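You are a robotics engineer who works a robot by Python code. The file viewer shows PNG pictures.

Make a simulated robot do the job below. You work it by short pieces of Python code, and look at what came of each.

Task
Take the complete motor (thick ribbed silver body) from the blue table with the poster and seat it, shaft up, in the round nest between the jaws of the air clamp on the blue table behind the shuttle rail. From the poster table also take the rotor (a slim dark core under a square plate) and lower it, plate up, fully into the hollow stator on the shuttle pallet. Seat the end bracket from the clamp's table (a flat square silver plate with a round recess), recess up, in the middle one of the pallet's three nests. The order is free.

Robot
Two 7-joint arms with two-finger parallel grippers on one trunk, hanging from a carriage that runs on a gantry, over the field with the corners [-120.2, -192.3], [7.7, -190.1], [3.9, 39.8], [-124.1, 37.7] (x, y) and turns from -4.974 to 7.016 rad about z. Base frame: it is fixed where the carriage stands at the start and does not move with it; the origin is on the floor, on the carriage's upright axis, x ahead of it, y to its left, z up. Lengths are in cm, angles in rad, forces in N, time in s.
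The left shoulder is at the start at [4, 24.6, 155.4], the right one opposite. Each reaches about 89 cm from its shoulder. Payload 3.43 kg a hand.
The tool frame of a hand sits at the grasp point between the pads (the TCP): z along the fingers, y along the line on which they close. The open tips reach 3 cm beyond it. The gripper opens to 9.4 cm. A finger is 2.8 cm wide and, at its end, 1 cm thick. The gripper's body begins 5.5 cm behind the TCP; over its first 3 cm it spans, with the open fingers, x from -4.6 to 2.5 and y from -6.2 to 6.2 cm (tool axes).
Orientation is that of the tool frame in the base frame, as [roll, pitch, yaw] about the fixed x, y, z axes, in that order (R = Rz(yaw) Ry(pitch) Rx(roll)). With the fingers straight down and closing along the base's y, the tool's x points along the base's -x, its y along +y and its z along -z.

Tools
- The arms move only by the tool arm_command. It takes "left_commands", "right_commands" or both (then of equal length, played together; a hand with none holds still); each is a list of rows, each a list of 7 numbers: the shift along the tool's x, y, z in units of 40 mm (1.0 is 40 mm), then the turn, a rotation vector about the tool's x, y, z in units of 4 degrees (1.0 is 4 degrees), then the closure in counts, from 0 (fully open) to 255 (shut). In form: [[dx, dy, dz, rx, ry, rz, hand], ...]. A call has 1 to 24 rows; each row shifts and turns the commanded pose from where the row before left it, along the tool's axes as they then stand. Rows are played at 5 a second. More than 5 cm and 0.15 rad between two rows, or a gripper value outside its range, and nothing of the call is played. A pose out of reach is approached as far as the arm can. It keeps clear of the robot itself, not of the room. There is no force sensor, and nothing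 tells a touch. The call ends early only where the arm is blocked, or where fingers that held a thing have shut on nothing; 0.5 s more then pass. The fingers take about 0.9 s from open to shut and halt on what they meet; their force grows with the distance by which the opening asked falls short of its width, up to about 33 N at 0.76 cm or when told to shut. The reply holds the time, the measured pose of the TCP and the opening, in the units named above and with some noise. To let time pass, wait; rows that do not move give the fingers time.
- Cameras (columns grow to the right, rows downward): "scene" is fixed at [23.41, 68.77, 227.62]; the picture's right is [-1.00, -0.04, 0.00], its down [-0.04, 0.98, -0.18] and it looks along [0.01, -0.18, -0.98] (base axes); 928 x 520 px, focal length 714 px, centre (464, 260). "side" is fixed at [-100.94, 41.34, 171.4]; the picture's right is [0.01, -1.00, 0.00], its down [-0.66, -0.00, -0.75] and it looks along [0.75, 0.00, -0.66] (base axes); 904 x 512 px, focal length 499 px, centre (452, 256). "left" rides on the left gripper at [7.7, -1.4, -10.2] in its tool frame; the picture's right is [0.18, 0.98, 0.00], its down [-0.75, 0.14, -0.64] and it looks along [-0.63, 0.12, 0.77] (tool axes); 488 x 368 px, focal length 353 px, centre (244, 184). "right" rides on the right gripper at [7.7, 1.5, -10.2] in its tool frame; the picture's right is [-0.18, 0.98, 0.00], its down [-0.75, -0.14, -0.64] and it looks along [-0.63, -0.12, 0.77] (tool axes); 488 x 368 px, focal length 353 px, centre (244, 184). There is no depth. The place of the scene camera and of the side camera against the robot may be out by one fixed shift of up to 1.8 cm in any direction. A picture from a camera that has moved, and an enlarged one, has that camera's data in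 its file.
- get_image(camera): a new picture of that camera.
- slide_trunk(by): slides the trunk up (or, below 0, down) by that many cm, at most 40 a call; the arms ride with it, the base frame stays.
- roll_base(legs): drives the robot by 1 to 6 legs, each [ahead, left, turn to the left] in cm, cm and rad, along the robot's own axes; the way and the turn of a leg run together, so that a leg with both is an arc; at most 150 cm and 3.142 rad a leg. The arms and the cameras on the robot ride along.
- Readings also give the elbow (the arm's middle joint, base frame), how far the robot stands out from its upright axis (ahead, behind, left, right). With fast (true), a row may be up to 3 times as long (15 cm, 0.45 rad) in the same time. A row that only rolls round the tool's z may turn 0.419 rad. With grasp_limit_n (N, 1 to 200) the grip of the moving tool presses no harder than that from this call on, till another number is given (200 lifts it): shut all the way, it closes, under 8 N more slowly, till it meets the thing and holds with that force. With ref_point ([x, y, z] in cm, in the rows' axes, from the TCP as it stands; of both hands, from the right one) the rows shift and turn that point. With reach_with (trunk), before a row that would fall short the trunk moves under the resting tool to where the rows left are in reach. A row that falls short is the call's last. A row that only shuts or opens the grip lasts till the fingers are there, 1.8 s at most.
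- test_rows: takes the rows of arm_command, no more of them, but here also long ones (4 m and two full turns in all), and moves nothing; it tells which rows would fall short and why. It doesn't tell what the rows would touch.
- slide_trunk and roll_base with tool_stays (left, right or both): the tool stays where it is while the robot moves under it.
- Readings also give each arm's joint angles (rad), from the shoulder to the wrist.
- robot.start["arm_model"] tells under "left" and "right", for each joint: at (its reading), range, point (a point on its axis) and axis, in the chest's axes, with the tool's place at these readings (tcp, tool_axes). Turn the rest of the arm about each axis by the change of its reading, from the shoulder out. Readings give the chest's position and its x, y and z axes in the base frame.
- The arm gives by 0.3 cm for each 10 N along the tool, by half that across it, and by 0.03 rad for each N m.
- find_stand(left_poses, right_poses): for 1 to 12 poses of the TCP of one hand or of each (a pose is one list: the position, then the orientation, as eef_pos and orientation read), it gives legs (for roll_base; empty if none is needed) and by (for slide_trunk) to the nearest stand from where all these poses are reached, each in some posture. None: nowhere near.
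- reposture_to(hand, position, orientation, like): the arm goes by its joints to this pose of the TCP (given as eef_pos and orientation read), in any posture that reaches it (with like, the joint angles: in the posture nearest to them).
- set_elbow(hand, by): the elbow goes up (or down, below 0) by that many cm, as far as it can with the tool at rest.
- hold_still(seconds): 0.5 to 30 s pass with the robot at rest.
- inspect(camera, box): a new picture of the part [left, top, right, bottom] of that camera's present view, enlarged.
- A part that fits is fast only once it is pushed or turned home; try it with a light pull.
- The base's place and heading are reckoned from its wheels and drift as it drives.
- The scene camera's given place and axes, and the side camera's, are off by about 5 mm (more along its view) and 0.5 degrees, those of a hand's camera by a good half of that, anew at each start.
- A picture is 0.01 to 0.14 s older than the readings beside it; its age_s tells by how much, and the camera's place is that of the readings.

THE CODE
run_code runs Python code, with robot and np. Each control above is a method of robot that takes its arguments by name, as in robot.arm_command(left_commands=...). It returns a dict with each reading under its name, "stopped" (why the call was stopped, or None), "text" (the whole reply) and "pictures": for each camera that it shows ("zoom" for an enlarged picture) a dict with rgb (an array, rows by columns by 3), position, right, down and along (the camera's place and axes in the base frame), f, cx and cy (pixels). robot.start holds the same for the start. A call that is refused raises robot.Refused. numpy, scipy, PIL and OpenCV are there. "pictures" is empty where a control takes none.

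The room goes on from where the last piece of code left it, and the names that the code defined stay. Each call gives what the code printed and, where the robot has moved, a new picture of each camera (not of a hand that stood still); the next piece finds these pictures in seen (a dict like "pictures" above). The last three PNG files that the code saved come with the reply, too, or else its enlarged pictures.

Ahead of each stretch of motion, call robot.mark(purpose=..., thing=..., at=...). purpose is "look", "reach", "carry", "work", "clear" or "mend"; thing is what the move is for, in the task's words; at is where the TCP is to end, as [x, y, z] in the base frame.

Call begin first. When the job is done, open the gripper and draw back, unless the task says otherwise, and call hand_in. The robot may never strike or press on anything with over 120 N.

Request:
begin()

```text
The code runs in /workdir/runs/start0.
time_s: 0.0
left_eef_pos: [26.56, 37.81, 109.16]
left_orientation: [-3.141, 0.001, -3.141]
left_width: 9.41
left_joint angles: [-0.384, -0.054, 0.351, 2.183, 0.342, -1.817, -0.679]
left_elbow: [-5.9, 23.85, 122.91]
right_eef_pos: [39.08, 3.85, 102.47]
right_orientation: [-3.141, 0.001, 3.141]
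right_width: 9.4
right_joint angles: [0.134, -0.112, -0.656, 1.452, -0.094, -1.627, 0.759]
right_elbow: [10.89, -18.89, 122.65]
trunk travel left (down, up): [-70.7, 7.4]
robot x, y, heading: [-0.17, -0.04, 0.001]
stands out: [44.4, 13.1, 44.1, 30.9]
chest position: [0.02, 0.04, 155.35]
chest axes: [[1.0, 0.0, 0.0], [0.0, 1.0, 0.0], [0.0, 0.0, 1.0]]
at 0 s; pictures: scene, right, left, side
```

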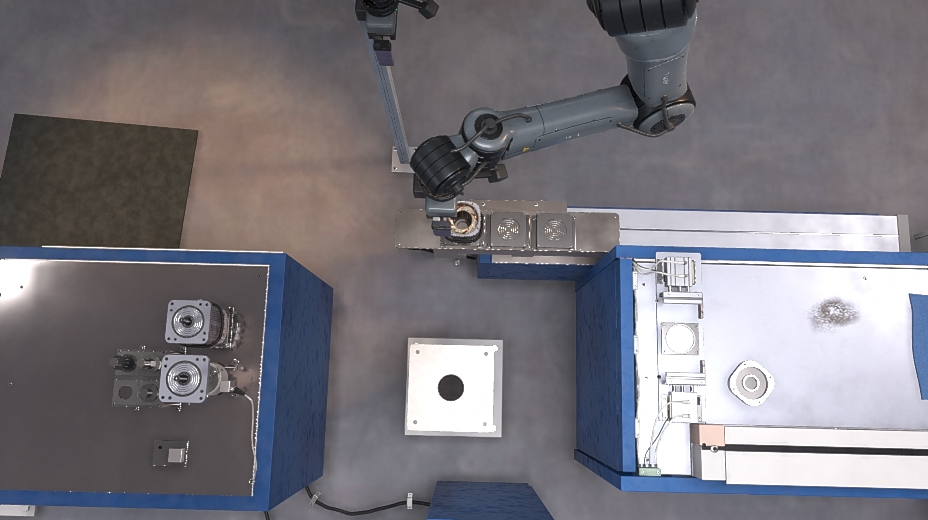

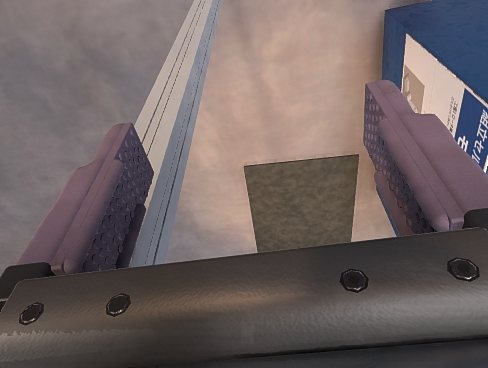

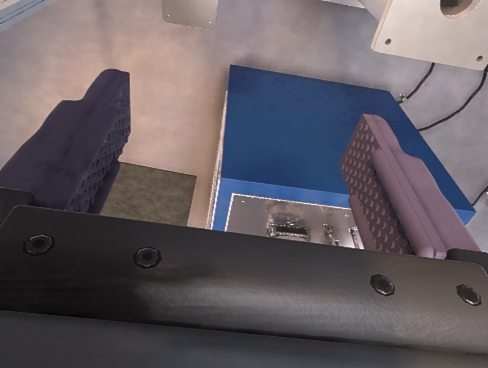

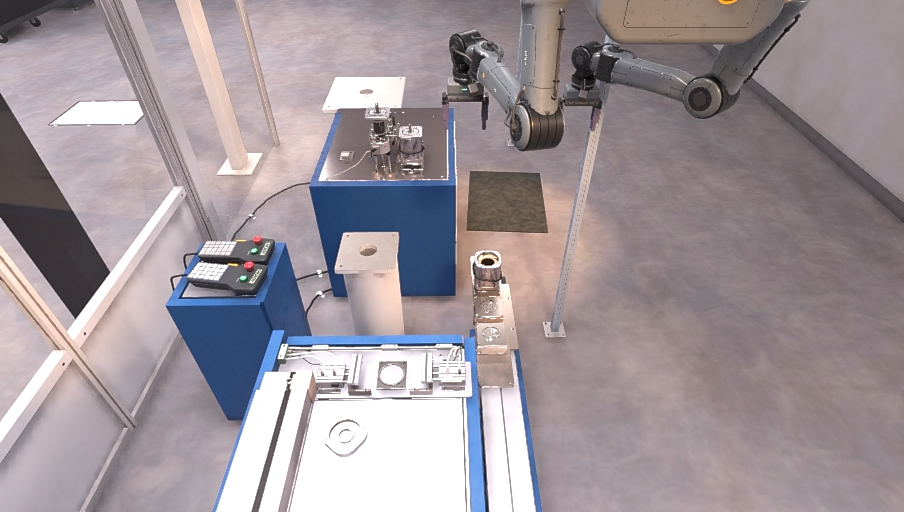

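```python
import json
print({k:v for k,v in robot.start.items() if k not in('pictures','text')})
from PIL import Image
def save(p,name):
    Image.fromarray(np.asarray(p['rgb']).astype('uint8')).save(name)
Z={}
def zoom(cam,box,name):
    r=robot.inspect(camera=cam,box=box)
    p=r['pictures']['zoom']; Z[name]=p
    save(p,name+'.png'); print(name,p['rgb'].shape,{k:v for k,v in p.items() if k!='rgb'})
    return p
zoom('scene',[100,280,270,420],'s_motor')
zoom('side',[340,90,450,190],'d_motor')
zoom('scene',[400,180,630,290],'s_pallet')
```

```text
{'stopped': None, 'time_s': 0.0, 'left_eef_pos': [26.56, 37.81, 109.16], 'left_orientation': [-3.141, 0.001, -3.141], 'left_width': 9.41, 'left_joint angles': [-0.384, -0.054, 0.351, 2.183, 0.342, -1.817, -0.679], 'left_elbow': [-5.9, 23.85, 122.91], 'right_eef_pos': [39.08, 3.85, 102.47], 'right_orientation': [-3.141, 0.001, 3.141], 'right_width': 9.4, 'right_joint angles': [0.134, -0.112, -0.656, 1.452, -0.094, -1.627, 0.759], 'right_elbow': [10.89, -18.89, 122.65], 'trunk travel left (down, up)': [-70.7, 7.4], 'robot x, y, heading': [-0.17, -0.04, 0.001], 'stands out': [44.4, 13.1, 44.1, 30.9], 'chest position': [0.02, 0.04, 155.35], 'chest axes': [[1.0, 0.0, 0.0], [0.0, 1.0, 0.0], [0.0, 0.0, 1.0]], 'arm_model': {'left': {'at': [-0.38467, -0.05411, 0.35151, 2.18358, 0.34296, -1.81759, -0.67946], 'range': [[-1.15192, 2.96706], [-0.40143, 2.56563], [-2.56563, 2.56563], [0.03491, 2.51327], [-1.46608, 1.46608], [-2.00713, 2.00713], [-3.00197, 3.00197]], 'point': [[4.0, 17.32, 0.0], [4.0, 24.62, 0.0], [0.19, 24.07, -9.41], [-5.99, 23.86, -32.51], [20.69, 33.18, -29.04], [26.58, 37.94, -27.13], [26.58, 37.94, -32.63]], 'axis': [[0.0, -1.0, 0.0], [0.9269, 0.0, -0.3752], [0.3746, 0.0541, 0.9256], [0.3382, -0.9375, -0.0821], [-0.19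, -0.1535, 0.9697], [0.6284, -0.7779, 0.0], [0.0, 0.0, 1.0]], 'slides': [False, False, False, False, False, False, False], 'tcp': [26.58, 37.94, -46.13], 'tool_axes': [[-1.0, 0.0, 0.0], [0.0, 1.0, 0.0], [0.0, 0.0, -1.0]]}, 'right': {'at': [0.13474, -0.11083, -0.65677, 1.45264, -0.09442, -1.62717, 0.75887], 'range': [[-1.15192, 2.96706], [-0.40143, 2.56563], [-2.56563, 2.56563], [0.03491, 2.51327], [-1.46608, 1.46608], [-2.00713, 2.00713], [-3.00197, 3.00197]], 'point': [[4.0, -17.32, 0.0], [4.0, -24.62, 0.0], [5.36, -23.49, -10.01], [10.95, -18.97, -32.82], [33.33, -1.43, -34.36], [38.99, 3.94, -33.92], [38.99, 3.94, -39.42]], 'axis': [[0.0, -1.0, 0.0], [-0.9909, 0.0, -0.1344], [0.1336, 0.1106, -0.9848], [0.6168, -0.7871, -0.0048], [0.0412, 0.0384, -0.9984], [0.6882, -0.7255, 0.0005], [0.0004, -0.0004, -1.0]], 'slides': [False, False, False, False, False, False, False], 'tcp': [39.0, 3.93, -52.92], 'tool_axes': [[-1.0, 0.0, -0.0004], [0.0, 1.0, -0.0004], [0.0004, -0.0004, -1.0]]}}}
s_motor (520, 928, 3) {'position': array([ 23.41,  68.77, 227.62]), 'right': array([-0.9992, -0.0407,  0.    ]), 'down': array([-0.0401,  0.9831, -0.1788]), 'along': array([ 0.0073, -0.1786, -0.9839]), 'f': 2653.3, 'cx': 1500.3, 'cy': -74.3, 'age_s': 0.05}
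d_motor (512, 904, 3) {'position': array([-100.94,   41.34,  171.4 ]), 'right': array([ 0.0057, -1.    ,  0.    ]), 'down': array([-0.657 , -0.0037, -0.7539]), 'along': array([ 0.7539,  0.0043, -0.657 ]), 'f': 2555.6, 'cx': 743.8, 'cy': 849.9, 'age_s': 0.073}
s_pallet (520, 928, 3) {'position': array([ 23.41,  68.77, 227.62]), 'right': array([-0.9992, -0.0407,  0.    ]), 'down': array([-0.0401,  0.9831, -0.1788]), 'along': array([ 0.0073, -0.1786, -0.9839]), 'f': 2882.2, 'cx': 258.2, 'cy': 360.9, 'age_s': 0.05}
at 0 s; pictures: s_motor.png, d_motor.png, s_pallet.png
```

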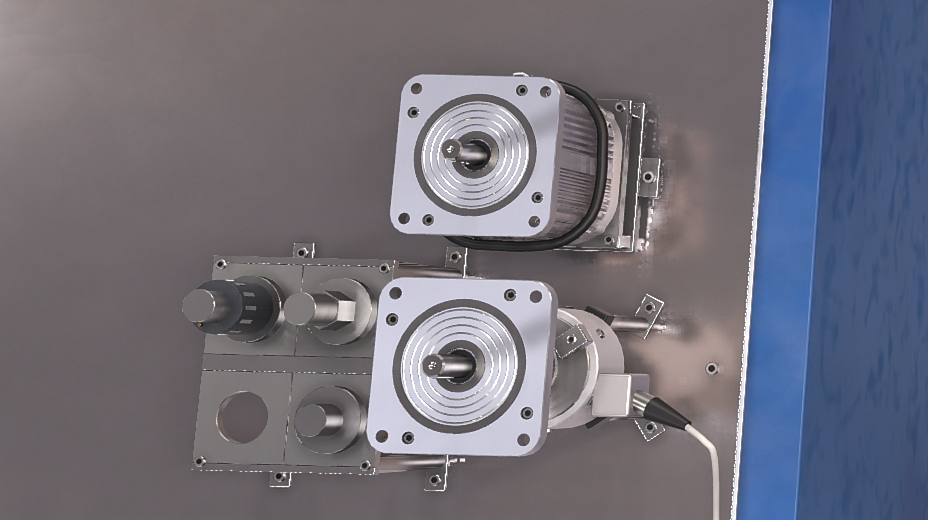

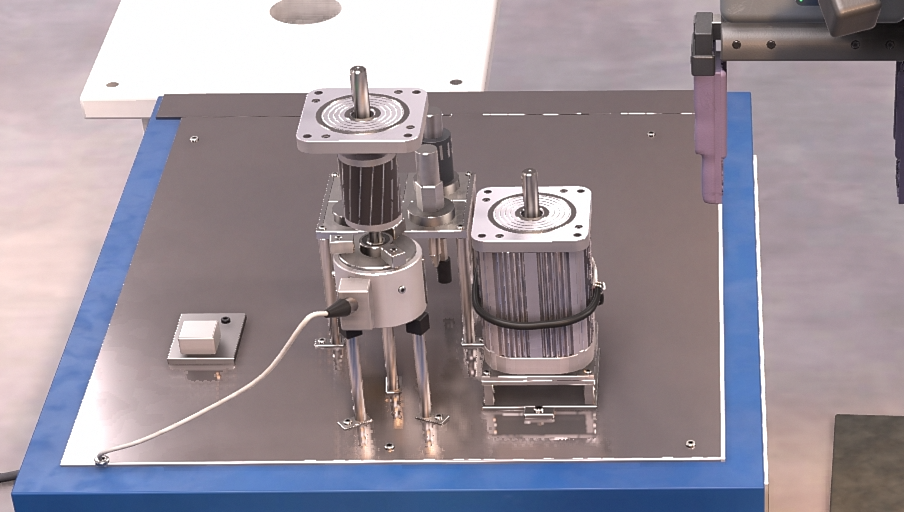

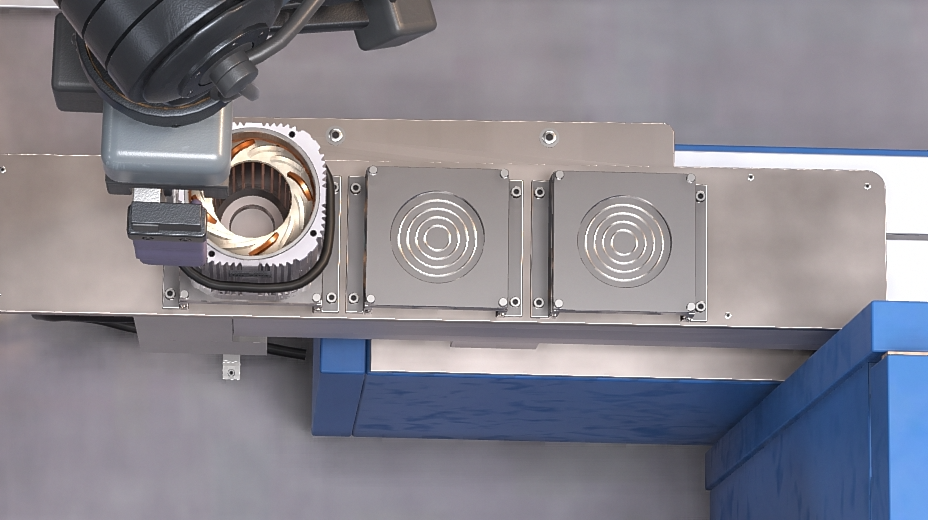

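```python
zoom('scene',[620,290,790,420],'s_clamp')
zoom('side',[310,340,480,465],'d_clamp')
zoom('side',[450,240,540,360],'d_pallet')
```

```text
s_clamp (520, 928, 3) {'position': array([ 23.41,  68.77, 227.62]), 'right': array([-0.9992, -0.0407,  0.    ]), 'down': array([-0.0401,  0.9831, -0.1788]), 'along': array([ 0.0073, -0.1786, -0.9839]), 'f': 2857.4, 'cx': -500.0, 'cy': -120.0, 'age_s': 0.05}
d_clamp (512, 904, 3) {'position': array([-100.94,   41.34,  171.4 ]), 'right': array([ 0.0057, -1.    ,  0.    ]), 'down': array([-0.657 , -0.0037, -0.7539]), 'along': array([ 0.7539,  0.0043, -0.657 ]), 'f': 2044.5, 'cx': 685.5, 'cy': -344.1, 'age_s': 0.073}
d_pallet (512, 904, 3) {'position': array([-100.94,   41.34,  171.4 ]), 'right': array([ 0.0057, -1.    ,  0.    ]), 'down': array([-0.657 , -0.0037, -0.7539]), 'along': array([ 0.7539,  0.0043, -0.657 ]), 'f': 2129.7, 'cx': 268.5, 'cy': 68.3, 'age_s': 0.073}
at 0 s; pictures: s_clamp.png, d_clamp.png, d_pallet.png
```

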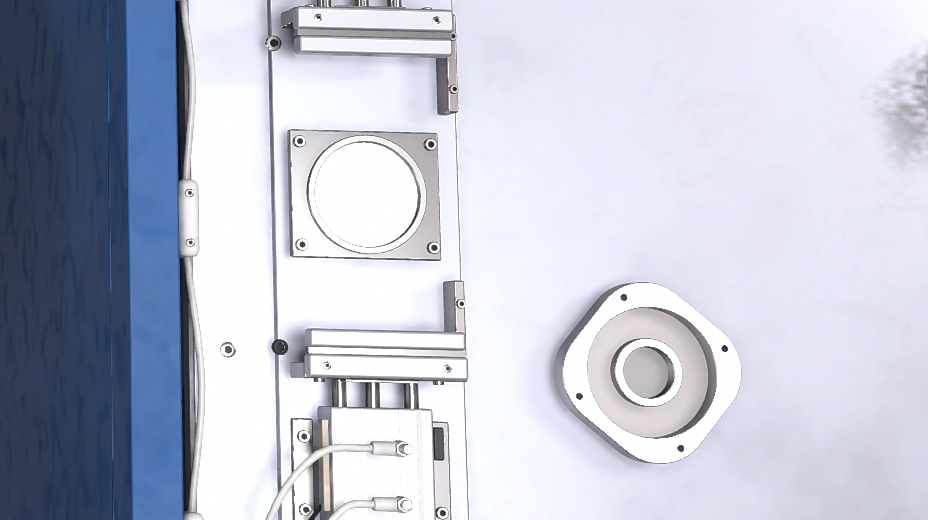

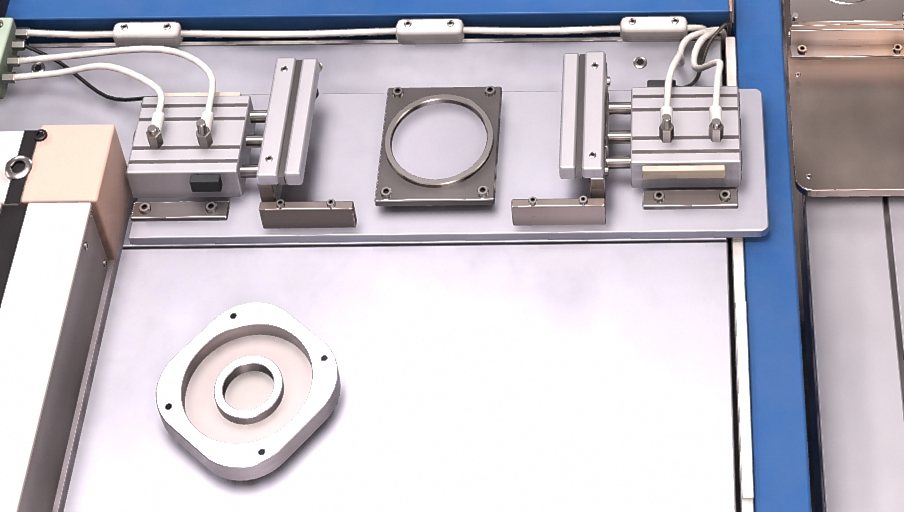

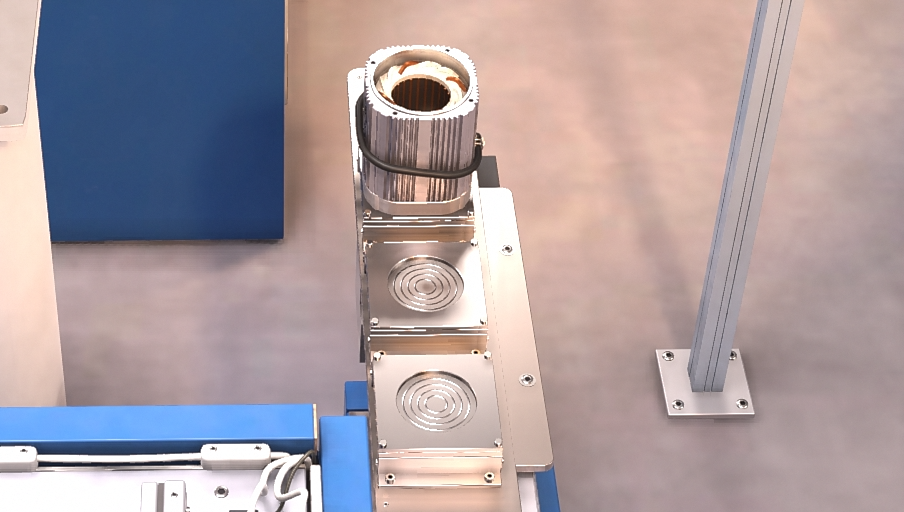

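```python
def ray(p,u,v):
    d=np.array(p['along'])+np.array(p['right'])*(u-p['cx'])/p['f']+np.array(p['down'])*(v-p['cy'])/p['f']
    return np.array(p['position'],float),d/np.linalg.norm(d)
def tri(*obs):
    A=np.zeros((3,3));b=np.zeros(3);rs=[]
    for p,u,v in obs:
        if isinstance(p,str):p=Z[p]
        o,d=ray(p,u,v);M=np.eye(3)-np.outer(d,d);A+=M;b+=M@o;rs.append((o,d))
    x=np.linalg.solve(A,b)
    return x.round(2),[round(float(np.linalg.norm(np.cross(x-o,d))),2) for o,d in rs]
def onz(p,u,v,z):
    if isinstance(p,str):p=Z[p]
    o,d=ray(p,u,v);return o+d*(z-o[2])/d[2]
def proj(p,x):
    if isinstance(p,str):p=Z[p]
    r=np.array(x,float)-np.array(p['position']);w=r@np.array(p['along'])
    return np.stack([p['cx']+p['f']*(r@np.array(p['right']))/w,p['cy']+p['f']*(r@np.array(p['down']))/w],-1)
print('motor tip',tri(('s_motor',451,149),('d_motor',530,172)))
print('motor holes',tri(('s_motor',416,88),('d_motor',581,191)),tri(('s_motor',546,91),('d_motor',579,236)),tri(('s_motor',534,221),('d_motor',484,236)),tri(('s_motor',404,218),('d_motor',488,191)))
print('rotor tip',tri(('s_motor',432,366),('d_motor',358,69)))
print('rotor holes',tri(('s_motor',396,293),('d_motor',417,92)),tri(('s_motor',536,296),('d_motor',410,137)),tri(('s_motor',523,440),('d_motor',309,137)),tri(('s_motor',382,436),('d_motor',318,93)))
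print('nest screws',tri(('s_clamp',299,141),('d_clamp',489,92)),tri(('s_clamp',431,144),('d_clamp',483,191)),tri(('s_clamp',434,247),('d_clamp',386,191)),tri(('s_clamp',302,244),('d_clamp',398,92)))
print('bracket holes',tri(('s_clamp',624,297),('d_clamp',324,358)),tri(('s_clamp',725,349),('d_clamp',262,452)),tri(('s_clamp',681,448),('d_clamp',168,406)),tri(('s_clamp',579,397),('d_clamp',233,316)))
print('mid nest',tri(('s_pallet',437,237),('d_pallet',426,286)),tri(('s_pallet',624,242),('d_pallet',436,403)))
print('mid nest pins',tri(('s_pallet',373,170),('d_pallet',474,243)),tri(('s_pallet',504,173),('d_pallet',483,321)),tri(('s_pallet',503,302),('d_pallet',375,321)),tri(('s_pallet',371,299),('d_pallet',369,243)))
zoom('scene',[430,190,585,277],'s_pallet2')
zoom('side',[450,240,530,325],'d_pallet2')
zoom('side',[355,98,435,183],'d_motor2')
```

```text
motor tip (array([81.51, 57.97, 81.71]), [0.87, 0.87])
motor holes (array([85.23, 54.37, 78.3 ]), [0.89, 0.89]) (array([77.91, 54.18, 78.21]), [0.84, 0.84]) (array([77.82, 61.48, 78.2 ]), [0.82, 0.82]) (array([85.05, 61.69, 78.34]), [0.89, 0.89])
rotor tip (array([77.2 , 69.71, 91.85]), [0.83, 0.83])
rotor holes (array([80.85, 66.06, 88.44]), [0.83, 0.83]) (array([73.63, 65.88, 88.27]), [0.8, 0.8]) (array([73.52, 73.23, 88.28]), [0.79, 0.79]) (array([80.74, 73.42, 88.37]), [0.89, 0.89])
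nest screws (array([-21.42,  53.39,  65.63]), [0.86, 0.86]) (array([-28.85,  53.21,  65.75]), [0.81, 0.81]) (array([-28.93,  59.04,  65.81]), [0.84, 0.84]) (array([-21.53,  59.16,  65.71]), [0.83, 0.83])
bracket holes (array([-39.72,  61.35,  65.37]), [0.83, 0.83]) (array([-45.32,  63.99,  65.33]), [0.8, 0.8]) (array([-42.69,  69.58,  65.39]), [0.85, 0.85]) (array([-37.08,  66.98,  65.31]), [0.81, 0.81])
mid nest (array([13.63, 28.84, 49.31]), [0.86, 0.86]) (array([ 1.8 , 28.69, 49.35]), [0.86, 0.86])
mid nest pins (array([17.85, 24.81, 49.83]), [0.89, 0.89]) (array([ 9.55, 24.67, 49.82]), [0.9, 0.9]) (array([ 9.39, 32.99, 49.91]), [0.86, 0.86]) (array([17.68, 33.17, 49.93]), [0.89, 0.89])
s_pallet2 (520, 928, 3) {'position': array([ 23.41,  68.77, 227.62]), 'right': array([-0.9992, -0.0407,  0.    ]), 'down': array([-0.0401,  0.9831, -0.1788]), 'along': array([ 0.0073, -0.1786, -0.9839]), 'f': 4269.6, 'cx': 204.0, 'cy': 418.4, 'age_s': 0.05}
d_pallet2 (512, 904, 3) {'position': array([-100.94,   41.34,  171.4 ]), 'right': array([ 0.0057, -1.    ,  0.    ]), 'down': array([-0.657 , -0.0037, -0.7539]), 'along': array([ 0.7539,  0.0043, -0.657 ]), 'f': 3006.6, 'cx': 223.1, 'cy': 96.4, 'age_s': 0.073}
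d_motor2 (512, 904, 3) {'position': array([-100.94,   41.34,  171.4 ]), 'right': array([ 0.0057, -1.    ,  0.    ]), 'down': array([-0.657 , -0.0037, -0.7539]), 'along': array([ 0.7539,  0.0043, -0.657 ]), 'f': 3006.6, 'cx': 795.3, 'cy': 951.7, 'age_s': 0.073}
at 0 s; pictures: s_pallet2.png, d_pallet2.png, d_motor2.png
```

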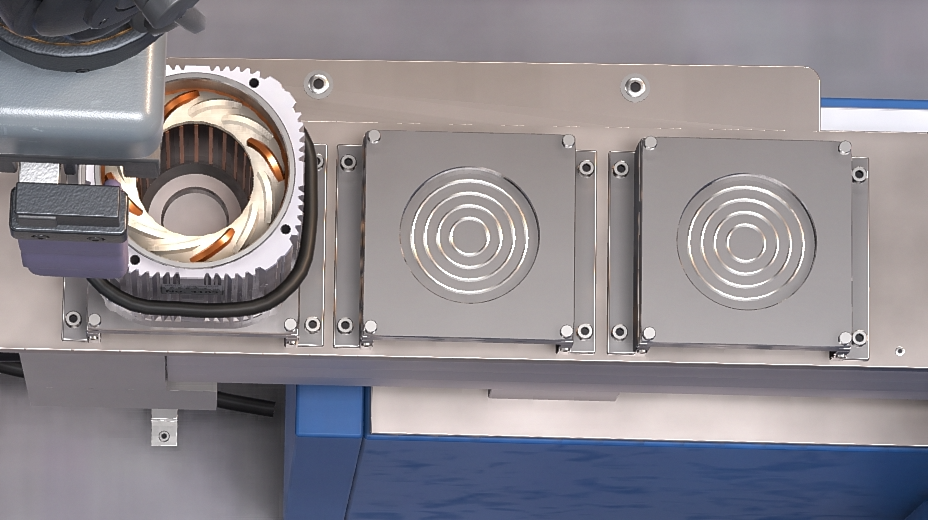

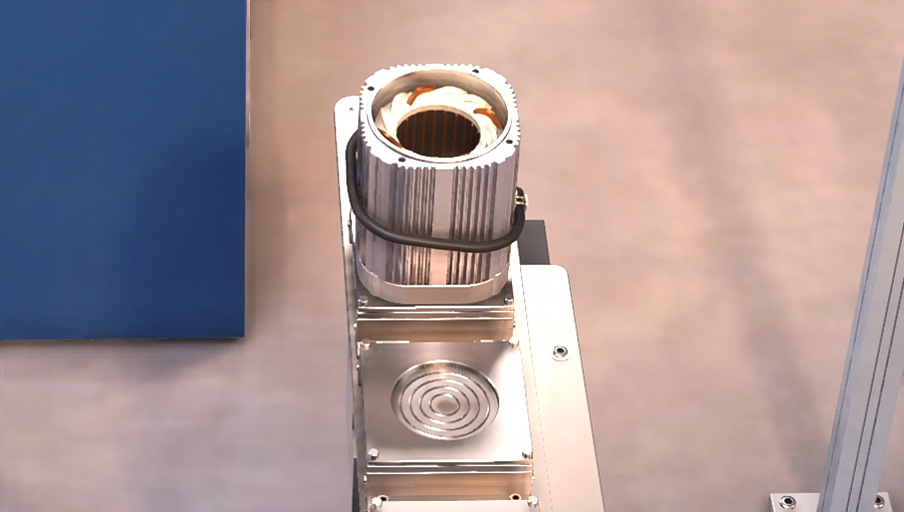

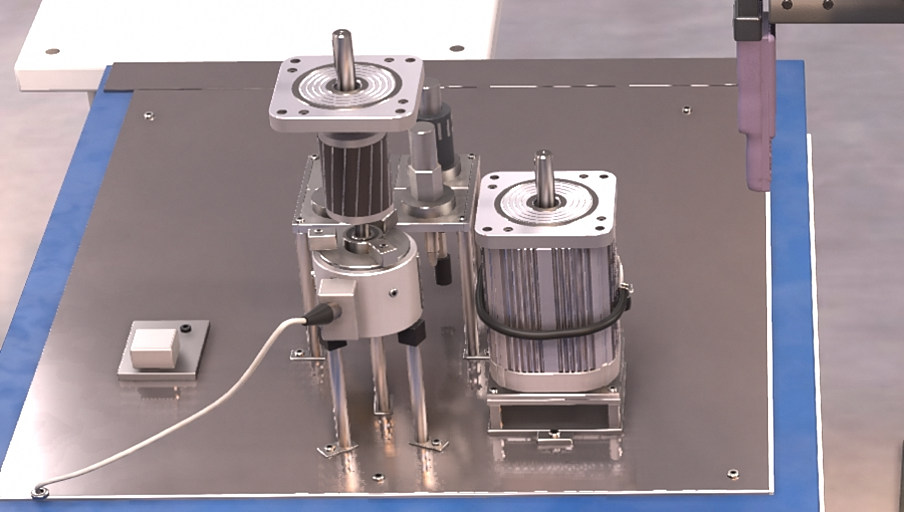

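```python
for k,p in robot.start['pictures'].items(): Z['0_'+k]=p; save(p,'0_'+k+'.png'); print(k,{a:b for a,b in p.items() if a!='rgb'})
zoom('side',[420,55,520,140],'d_lh')
zoom('side',[540,25,640,140],'d_rh')
zoom('scene',[320,0,460,90],'s_rh')
print('pole base',onz('0_side',554,329,0),onz('0_scene',403,160,0))
```

```text
scene {'position': array([ 23.41,  68.77, 227.62]), 'right': array([-0.9992, -0.0407,  0.    ]), 'down': array([-0.0401,  0.9831, -0.1788]), 'along': array([ 0.0073, -0.1786, -0.9839]), 'f': 714.3, 'cx': 464.0, 'cy': 260.0, 'age_s': 0.05}
right {'position': array([ 31.09,   5.44, 112.8 ]), 'right': array([ 1.830e-01,  9.831e-01, -6.000e-04]), 'down': array([ 0.7531, -0.1397,  0.6429]), 'along': array([ 0.632 , -0.1182, -0.7659]), 'f': 353.1, 'cx': 244.0, 'cy': 184.0, 'age_s': 0.045}
left {'position': array([ 18.81,  36.48, 119.47]), 'right': array([-1.845e-01,  9.828e-01,  4.000e-04]), 'down': array([0.7526, 0.1411, 0.6433]), 'along': array([ 0.6321,  0.119 , -0.7656]), 'f': 353.1, 'cx': 244.0, 'cy': 184.0, 'age_s': 0.025}
side {'position': array([-100.94,   41.34,  171.4 ]), 'right': array([ 0.0057, -1.    ,  0.    ]), 'down': array([-0.657 , -0.0037, -0.7539]), 'along': array([ 0.7539,  0.0043, -0.657 ]), 'f': 499.1, 'cx': 452.0, 'cy': 256.0, 'age_s': 0.073}
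d_lh (512, 904, 3) {'position': array([-100.94,   41.34,  171.4 ]), 'right': array([ 0.0057, -1.    ,  0.    ]), 'down': array([-0.657 , -0.0037, -0.7539]), 'along': array([ 0.7539,  0.0043, -0.657 ]), 'f': 3006.6, 'cx': 343.6, 'cy': 1210.7, 'age_s': 0.073}
d_rh (512, 904, 3) {'position': array([-100.94,   41.34,  171.4 ]), 'right': array([ 0.0057, -1.    ,  0.    ]), 'down': array([-0.657 , -0.0037, -0.7539]), 'along': array([ 0.7539,  0.0043, -0.657 ]), 'f': 2222.3, 'cx': -162.4, 'cy': 1028.5, 'age_s': 0.073}
s_rh (520, 928, 3) {'position': array([ 23.41,  68.77, 227.62]), 'right': array([-0.9992, -0.0407,  0.    ]), 'down': array([-0.0401,  0.9831, -0.1788]), 'along': array([ 0.0073, -0.1786, -0.9839]), 'f': 4127.3, 'cx': 891.6, 'cy': 1502.2, 'age_s': 0.05}
pole base [46.26731561 -3.47405988  0.        ] [46.73151661 -5.47314727  0.        ]
at 0 s; pictures: d_lh.png, d_rh.png, s_rh.png
```

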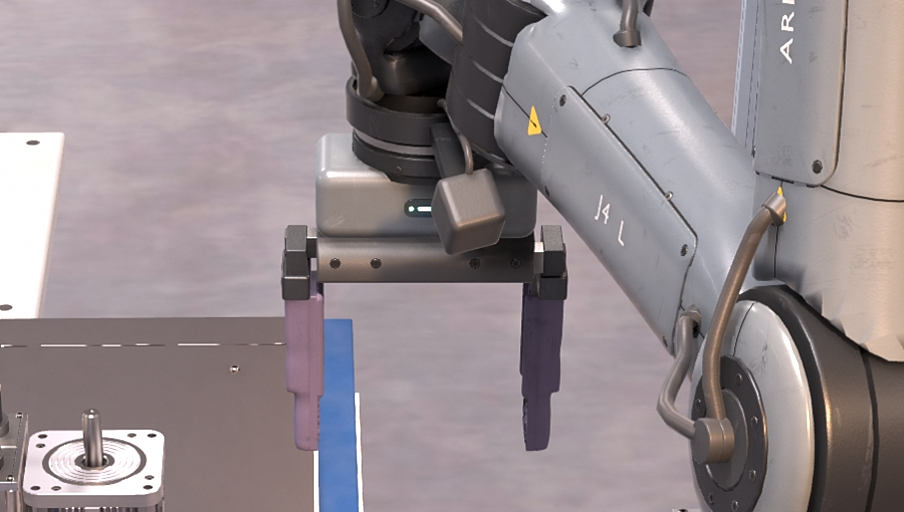

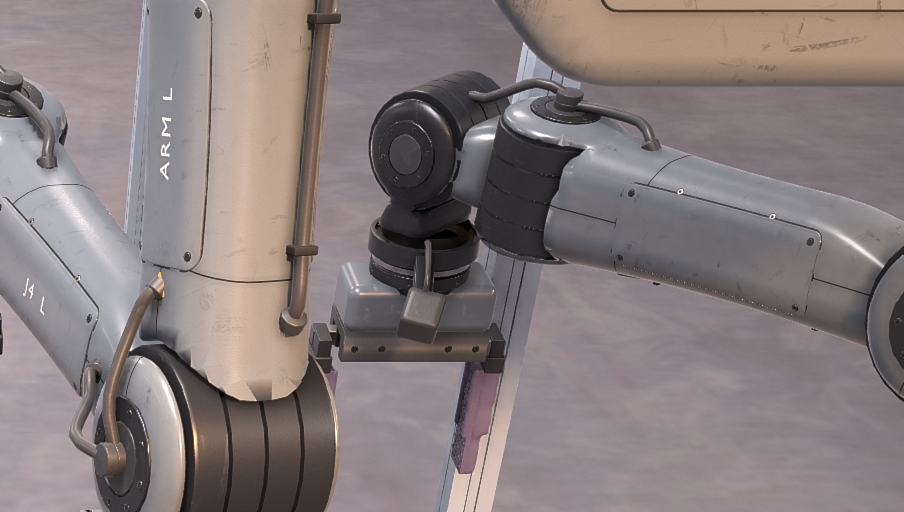

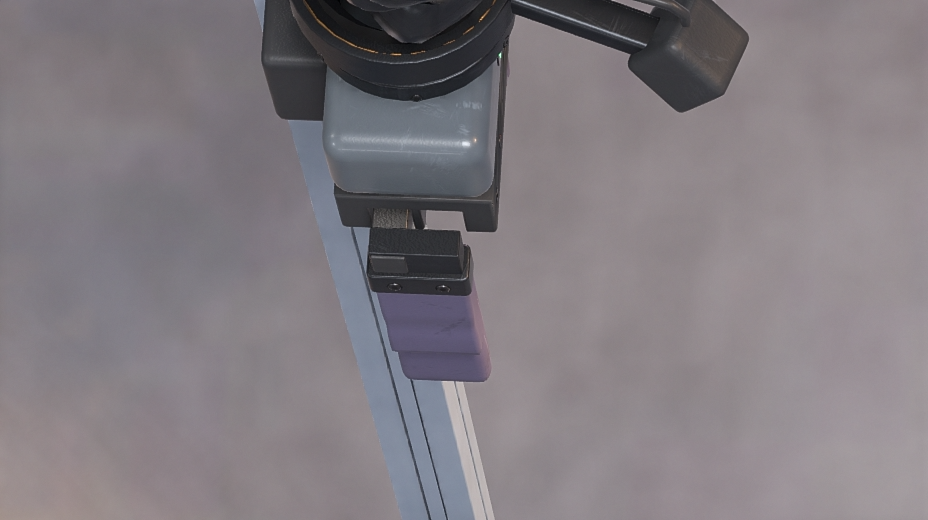

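```python
from scipy.spatial.transform import Rotation as Rot
import cv2
def Rof(rpy): return Rot.from_euler('xyz',rpy).as_matrix()
def toolpts(st,h,pts):
    return np.array(st[h+'_eef_pos'])+np.array(pts,float)@Rof(st[h+'_orientation']).T
S=robot.start
def fingerpts(w):
    return [[sx*1.4,sy*(w/2+t),3] for sy in(1,-1) for t in (0,1) for sx in (1,-1)]
def overlay(name,pts,out,scale=1,col=(0,255,0),lines=None,box=None):
    p=Z[name];im=np.asarray(p['rgb']).astype('uint8').copy()
    if scale!=1: im=cv2.resize(im,None,fx=scale,fy=scale,interpolation=cv2.INTER_CUBIC)
    if len(pts):
        for u,v in proj(p,pts).reshape(-1,2)*scale:
            cv2.circle(im,(int(round((u-.5)*16)),int(round((v-.5)*16))),24,col,-1,cv2.LINE_AA,4)
    for L in (lines or []):
        q=((proj(p,L)*scale-.5)*16).round().astype(np.int32)
        cv2.polylines(im,[q],False,col,1,cv2.LINE_AA,4)
    if box is not None:
        b=[int(x*scale) for x in box]; im=im[b[1]:b[3],b[0]:b[2]]
    Image.fromarray(im).save(out)
zoom('scene',[380,170,520,257],'s_lh')
for n,h in(('d_lh','left'),('d_rh','right'),('s_rh','right'),('s_lh','left')):
    print(n,proj(n,toolpts(S,h,fingerpts(9.4))).round(0).tolist())
overlay('d_lh',toolpts(S,'left',fingerpts(9.4)),'o1.png')
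overlay('s_lh',toolpts(S,'left',fingerpts(9.4)),'o2.png')
overlay('0_left',toolpts(S,'left',fingerpts(9.4)),'o3.png',2)
```

```text
s_lh (520, 928, 3) {'position': array([ 23.41,  68.77, 227.62]), 'right': array([-0.9992, -0.0407,  0.    ]), 'down': array([-0.0401,  0.9831, -0.1788]), 'along': array([ 0.0073, -0.1786, -0.9839]), 'f': 4269.6, 'cx': 547.7, 'cy': 537.9, 'age_s': 0.05}
d_lh [[334.0, 477.0], [334.0, 448.0], [312.0, 477.0], [313.0, 448.0], [539.0, 477.0], [536.0, 449.0], [561.0, 477.0], [558.0, 449.0]]
d_rh [[330.0, 490.0], [323.0, 471.0], [315.0, 490.0], [309.0, 471.0], [468.0, 491.0], [459.0, 471.0], [482.0, 491.0], [474.0, 471.0]]
s_rh [[536.0, 391.0], [451.0, 388.0], [534.0, 420.0], [450.0, 416.0], [551.0, 130.0], [468.0, 126.0], [553.0, 102.0], [470.0, 99.0]]
s_lh [[524.0, 395.0], [428.0, 391.0], [523.0, 428.0], [427.0, 424.0], [537.0, 83.0], [443.0, 79.0], [539.0, 50.0], [444.0, 47.0]]
at 0 s; pictures: o1.png, o2.png, o3.png
```

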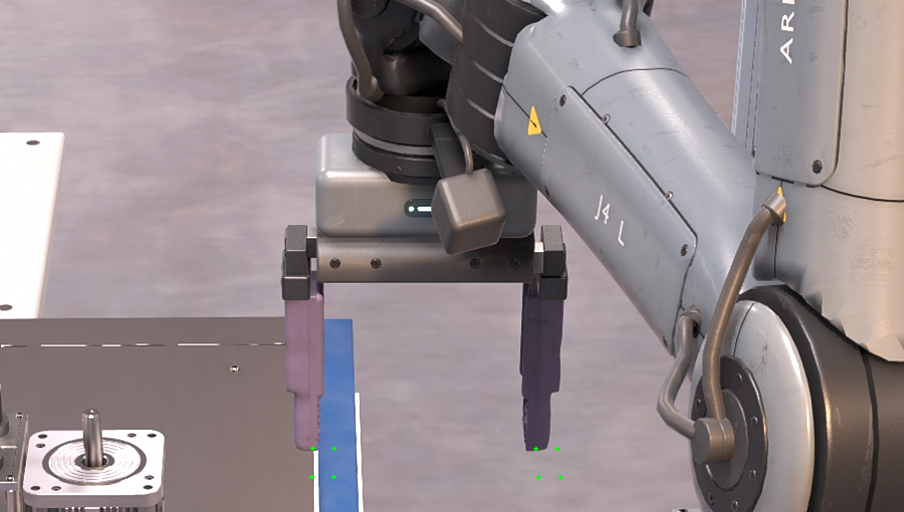

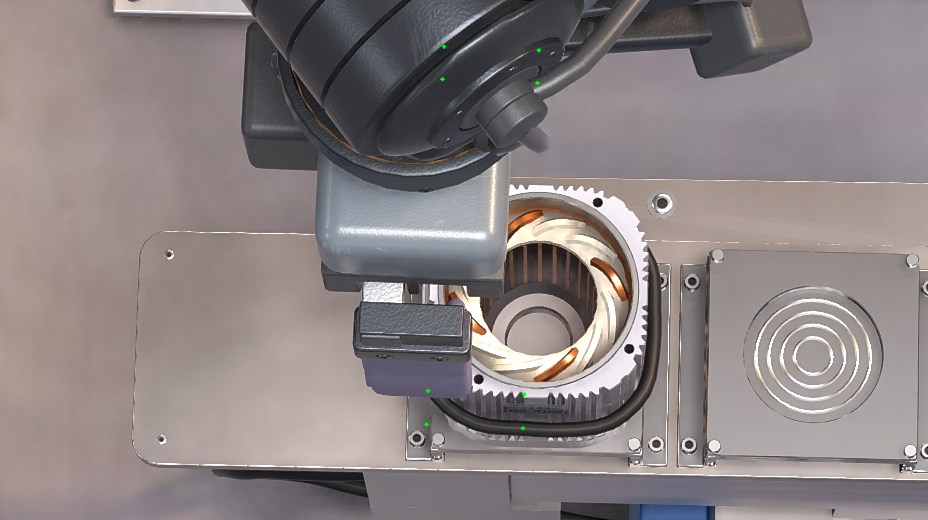

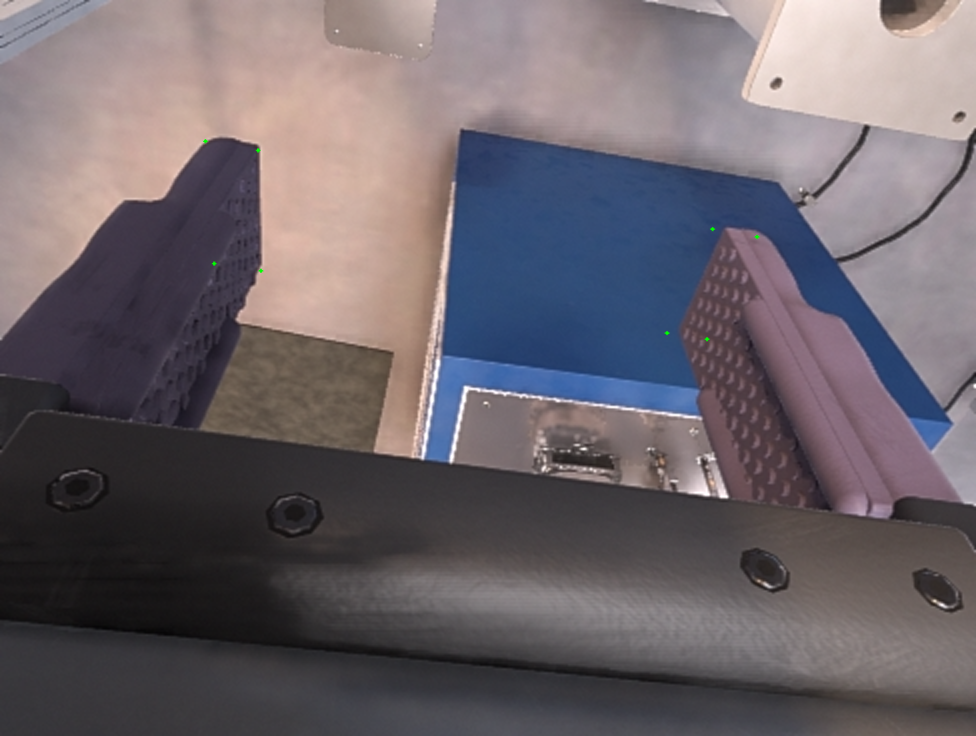

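```python
import time
DIM={'scene':(928,520,714.3),'side':(904,512,499.1),'left':(488,368,353.1),'right':(488,368,353.1)}
META={}
STAND=[0]
for k in Z:
    META[k]=dict(cam={'s':'scene','d':'side'}.get(k[0],k[2:]),stand=0,st=S)
CUR=[S]
def zoom(cam,box,name,show=True):
    r=robot.inspect(camera=cam,box=[int(round(b)) for b in box])
    p=r['pictures']['zoom']; Z[name]=p; META[name]=dict(cam=cam,stand=STAND[0],st={k:v for k,v in r.items() if k not in('pictures','text')})
    if show: save(p,name+'.png')
    return r
def zat(cam,u,v,name,k=6,show=True):
    W,H,f=DIM[cam];w,h=W/k,H/k
    l=min(max(u-w/2,0),W-w);t=min(max(v-h/2,0),H-h)
    return zoom(cam,[l,t,l+w,t+h],name,show)
TILES={}
def crops(lst,tag,half=50,sc=2,ncol=5):
    T=[];ims=[]
    for i,(cam,u,v) in enumerate(lst):
        n=f'{tag}{i}';zat(cam,u,v,n,show=False);p=Z[n];W,H,f=DIM[cam]
        uu=int(round(p['cx']+(u-W/2)*p['f']/f));vv=int(round(p['cy']+(v-H/2)*p['f']/f))
        im=np.pad(np.asarray(p['rgb']).astype('uint8'),((half,half),(half,half),(0,0)))[vv:vv+2*half,uu:uu+2*half]
        im=cv2.resize(im,None,fx=sc,fy=sc,interpolation=cv2.INTER_CUBIC)
        cv2.putText(im,f'{i} {cam}',(3,14),0,0.45,(0,255,0),1);im[0]=0;im[:,0]=0
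        ims.append(im);T.append((n,uu-half,vv-half))
    s=2*half*sc;nr=(len(ims)+ncol-1)//ncol;M=np.zeros((nr*s,ncol*s,3),'uint8')
    for i,im in enumerate(ims):M[i//ncol*s:i//ncol*s+s,i%ncol*s:i%ncol*s+s]=im
    Image.fromarray(M).save(tag+'.png');TILES[tag]=(T,s,sc,ncol)
def mo(tag,x,y):
    T,s,sc,ncol=TILES[tag];i=int(y//s)*ncol+int(x//s);n,u0,v0=T[i]
    return (n,u0+(x%s)/sc,v0+(y%s)/sc)
t=time.time()
crops([('left',169,15),('left',210,22),('left',388,41),('left',480,58),('left',196,176),
       ('scene',418,351),('scene',416,422),('scene',485,353),('scene',484,424),('scene',198,130),
       ('side',394,236),('side',347,236),('side',391,267),('side',340,267),('side',467,230),
       ('right',244,166),('right',358,154),('side',547,232),('left',243,202),('left',347,216)],'cA')
print(time.time()-t, META['cA0']['st'])
```

```text
34.527921199798584 {'stopped': None, '5.95 times; it has an f, cx and cy of its own': ''}
at 0 s; pictures: cA.png
```

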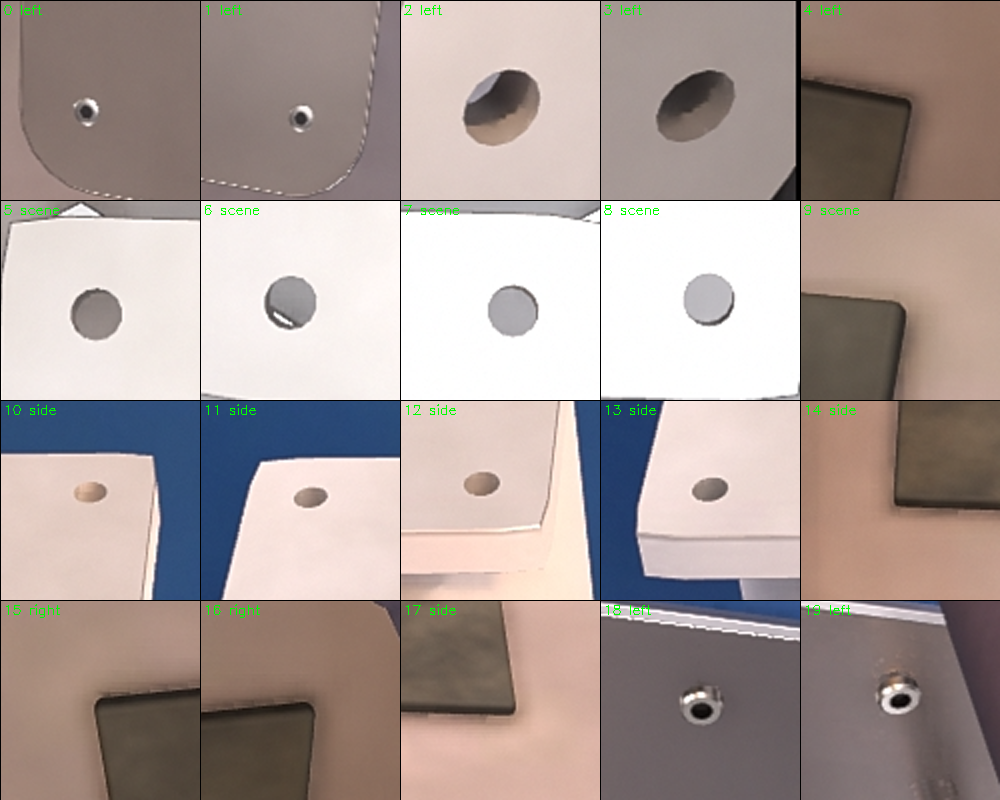

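```python
for k in META: META[k]['st']=S
def zoom(cam,box,name,show=True):
    r=robot.inspect(camera=cam,box=[int(round(b)) for b in box])
    p=r['pictures']['zoom']; Z[name]=p; META[name]=dict(cam=cam,stand=STAND[0],st=CUR[0])
    if show: save(p,name+'.png')
    return r
crops([('left',38,244),('left',147,257),('left',382,284),('left',468,295),('scene',262,273),
       ('right',32,313),('right',118,304),('right',355,280),('right',463,269),('scene',14,114)],'cB',half=100,sc=1)
crops([('left',118,80),('left',368,122),('right',125,130),('right',378,90)],'cC',half=200,sc=1,ncol=2)
```

```text
at 0 s; pictures: cB.png, cC.png
```

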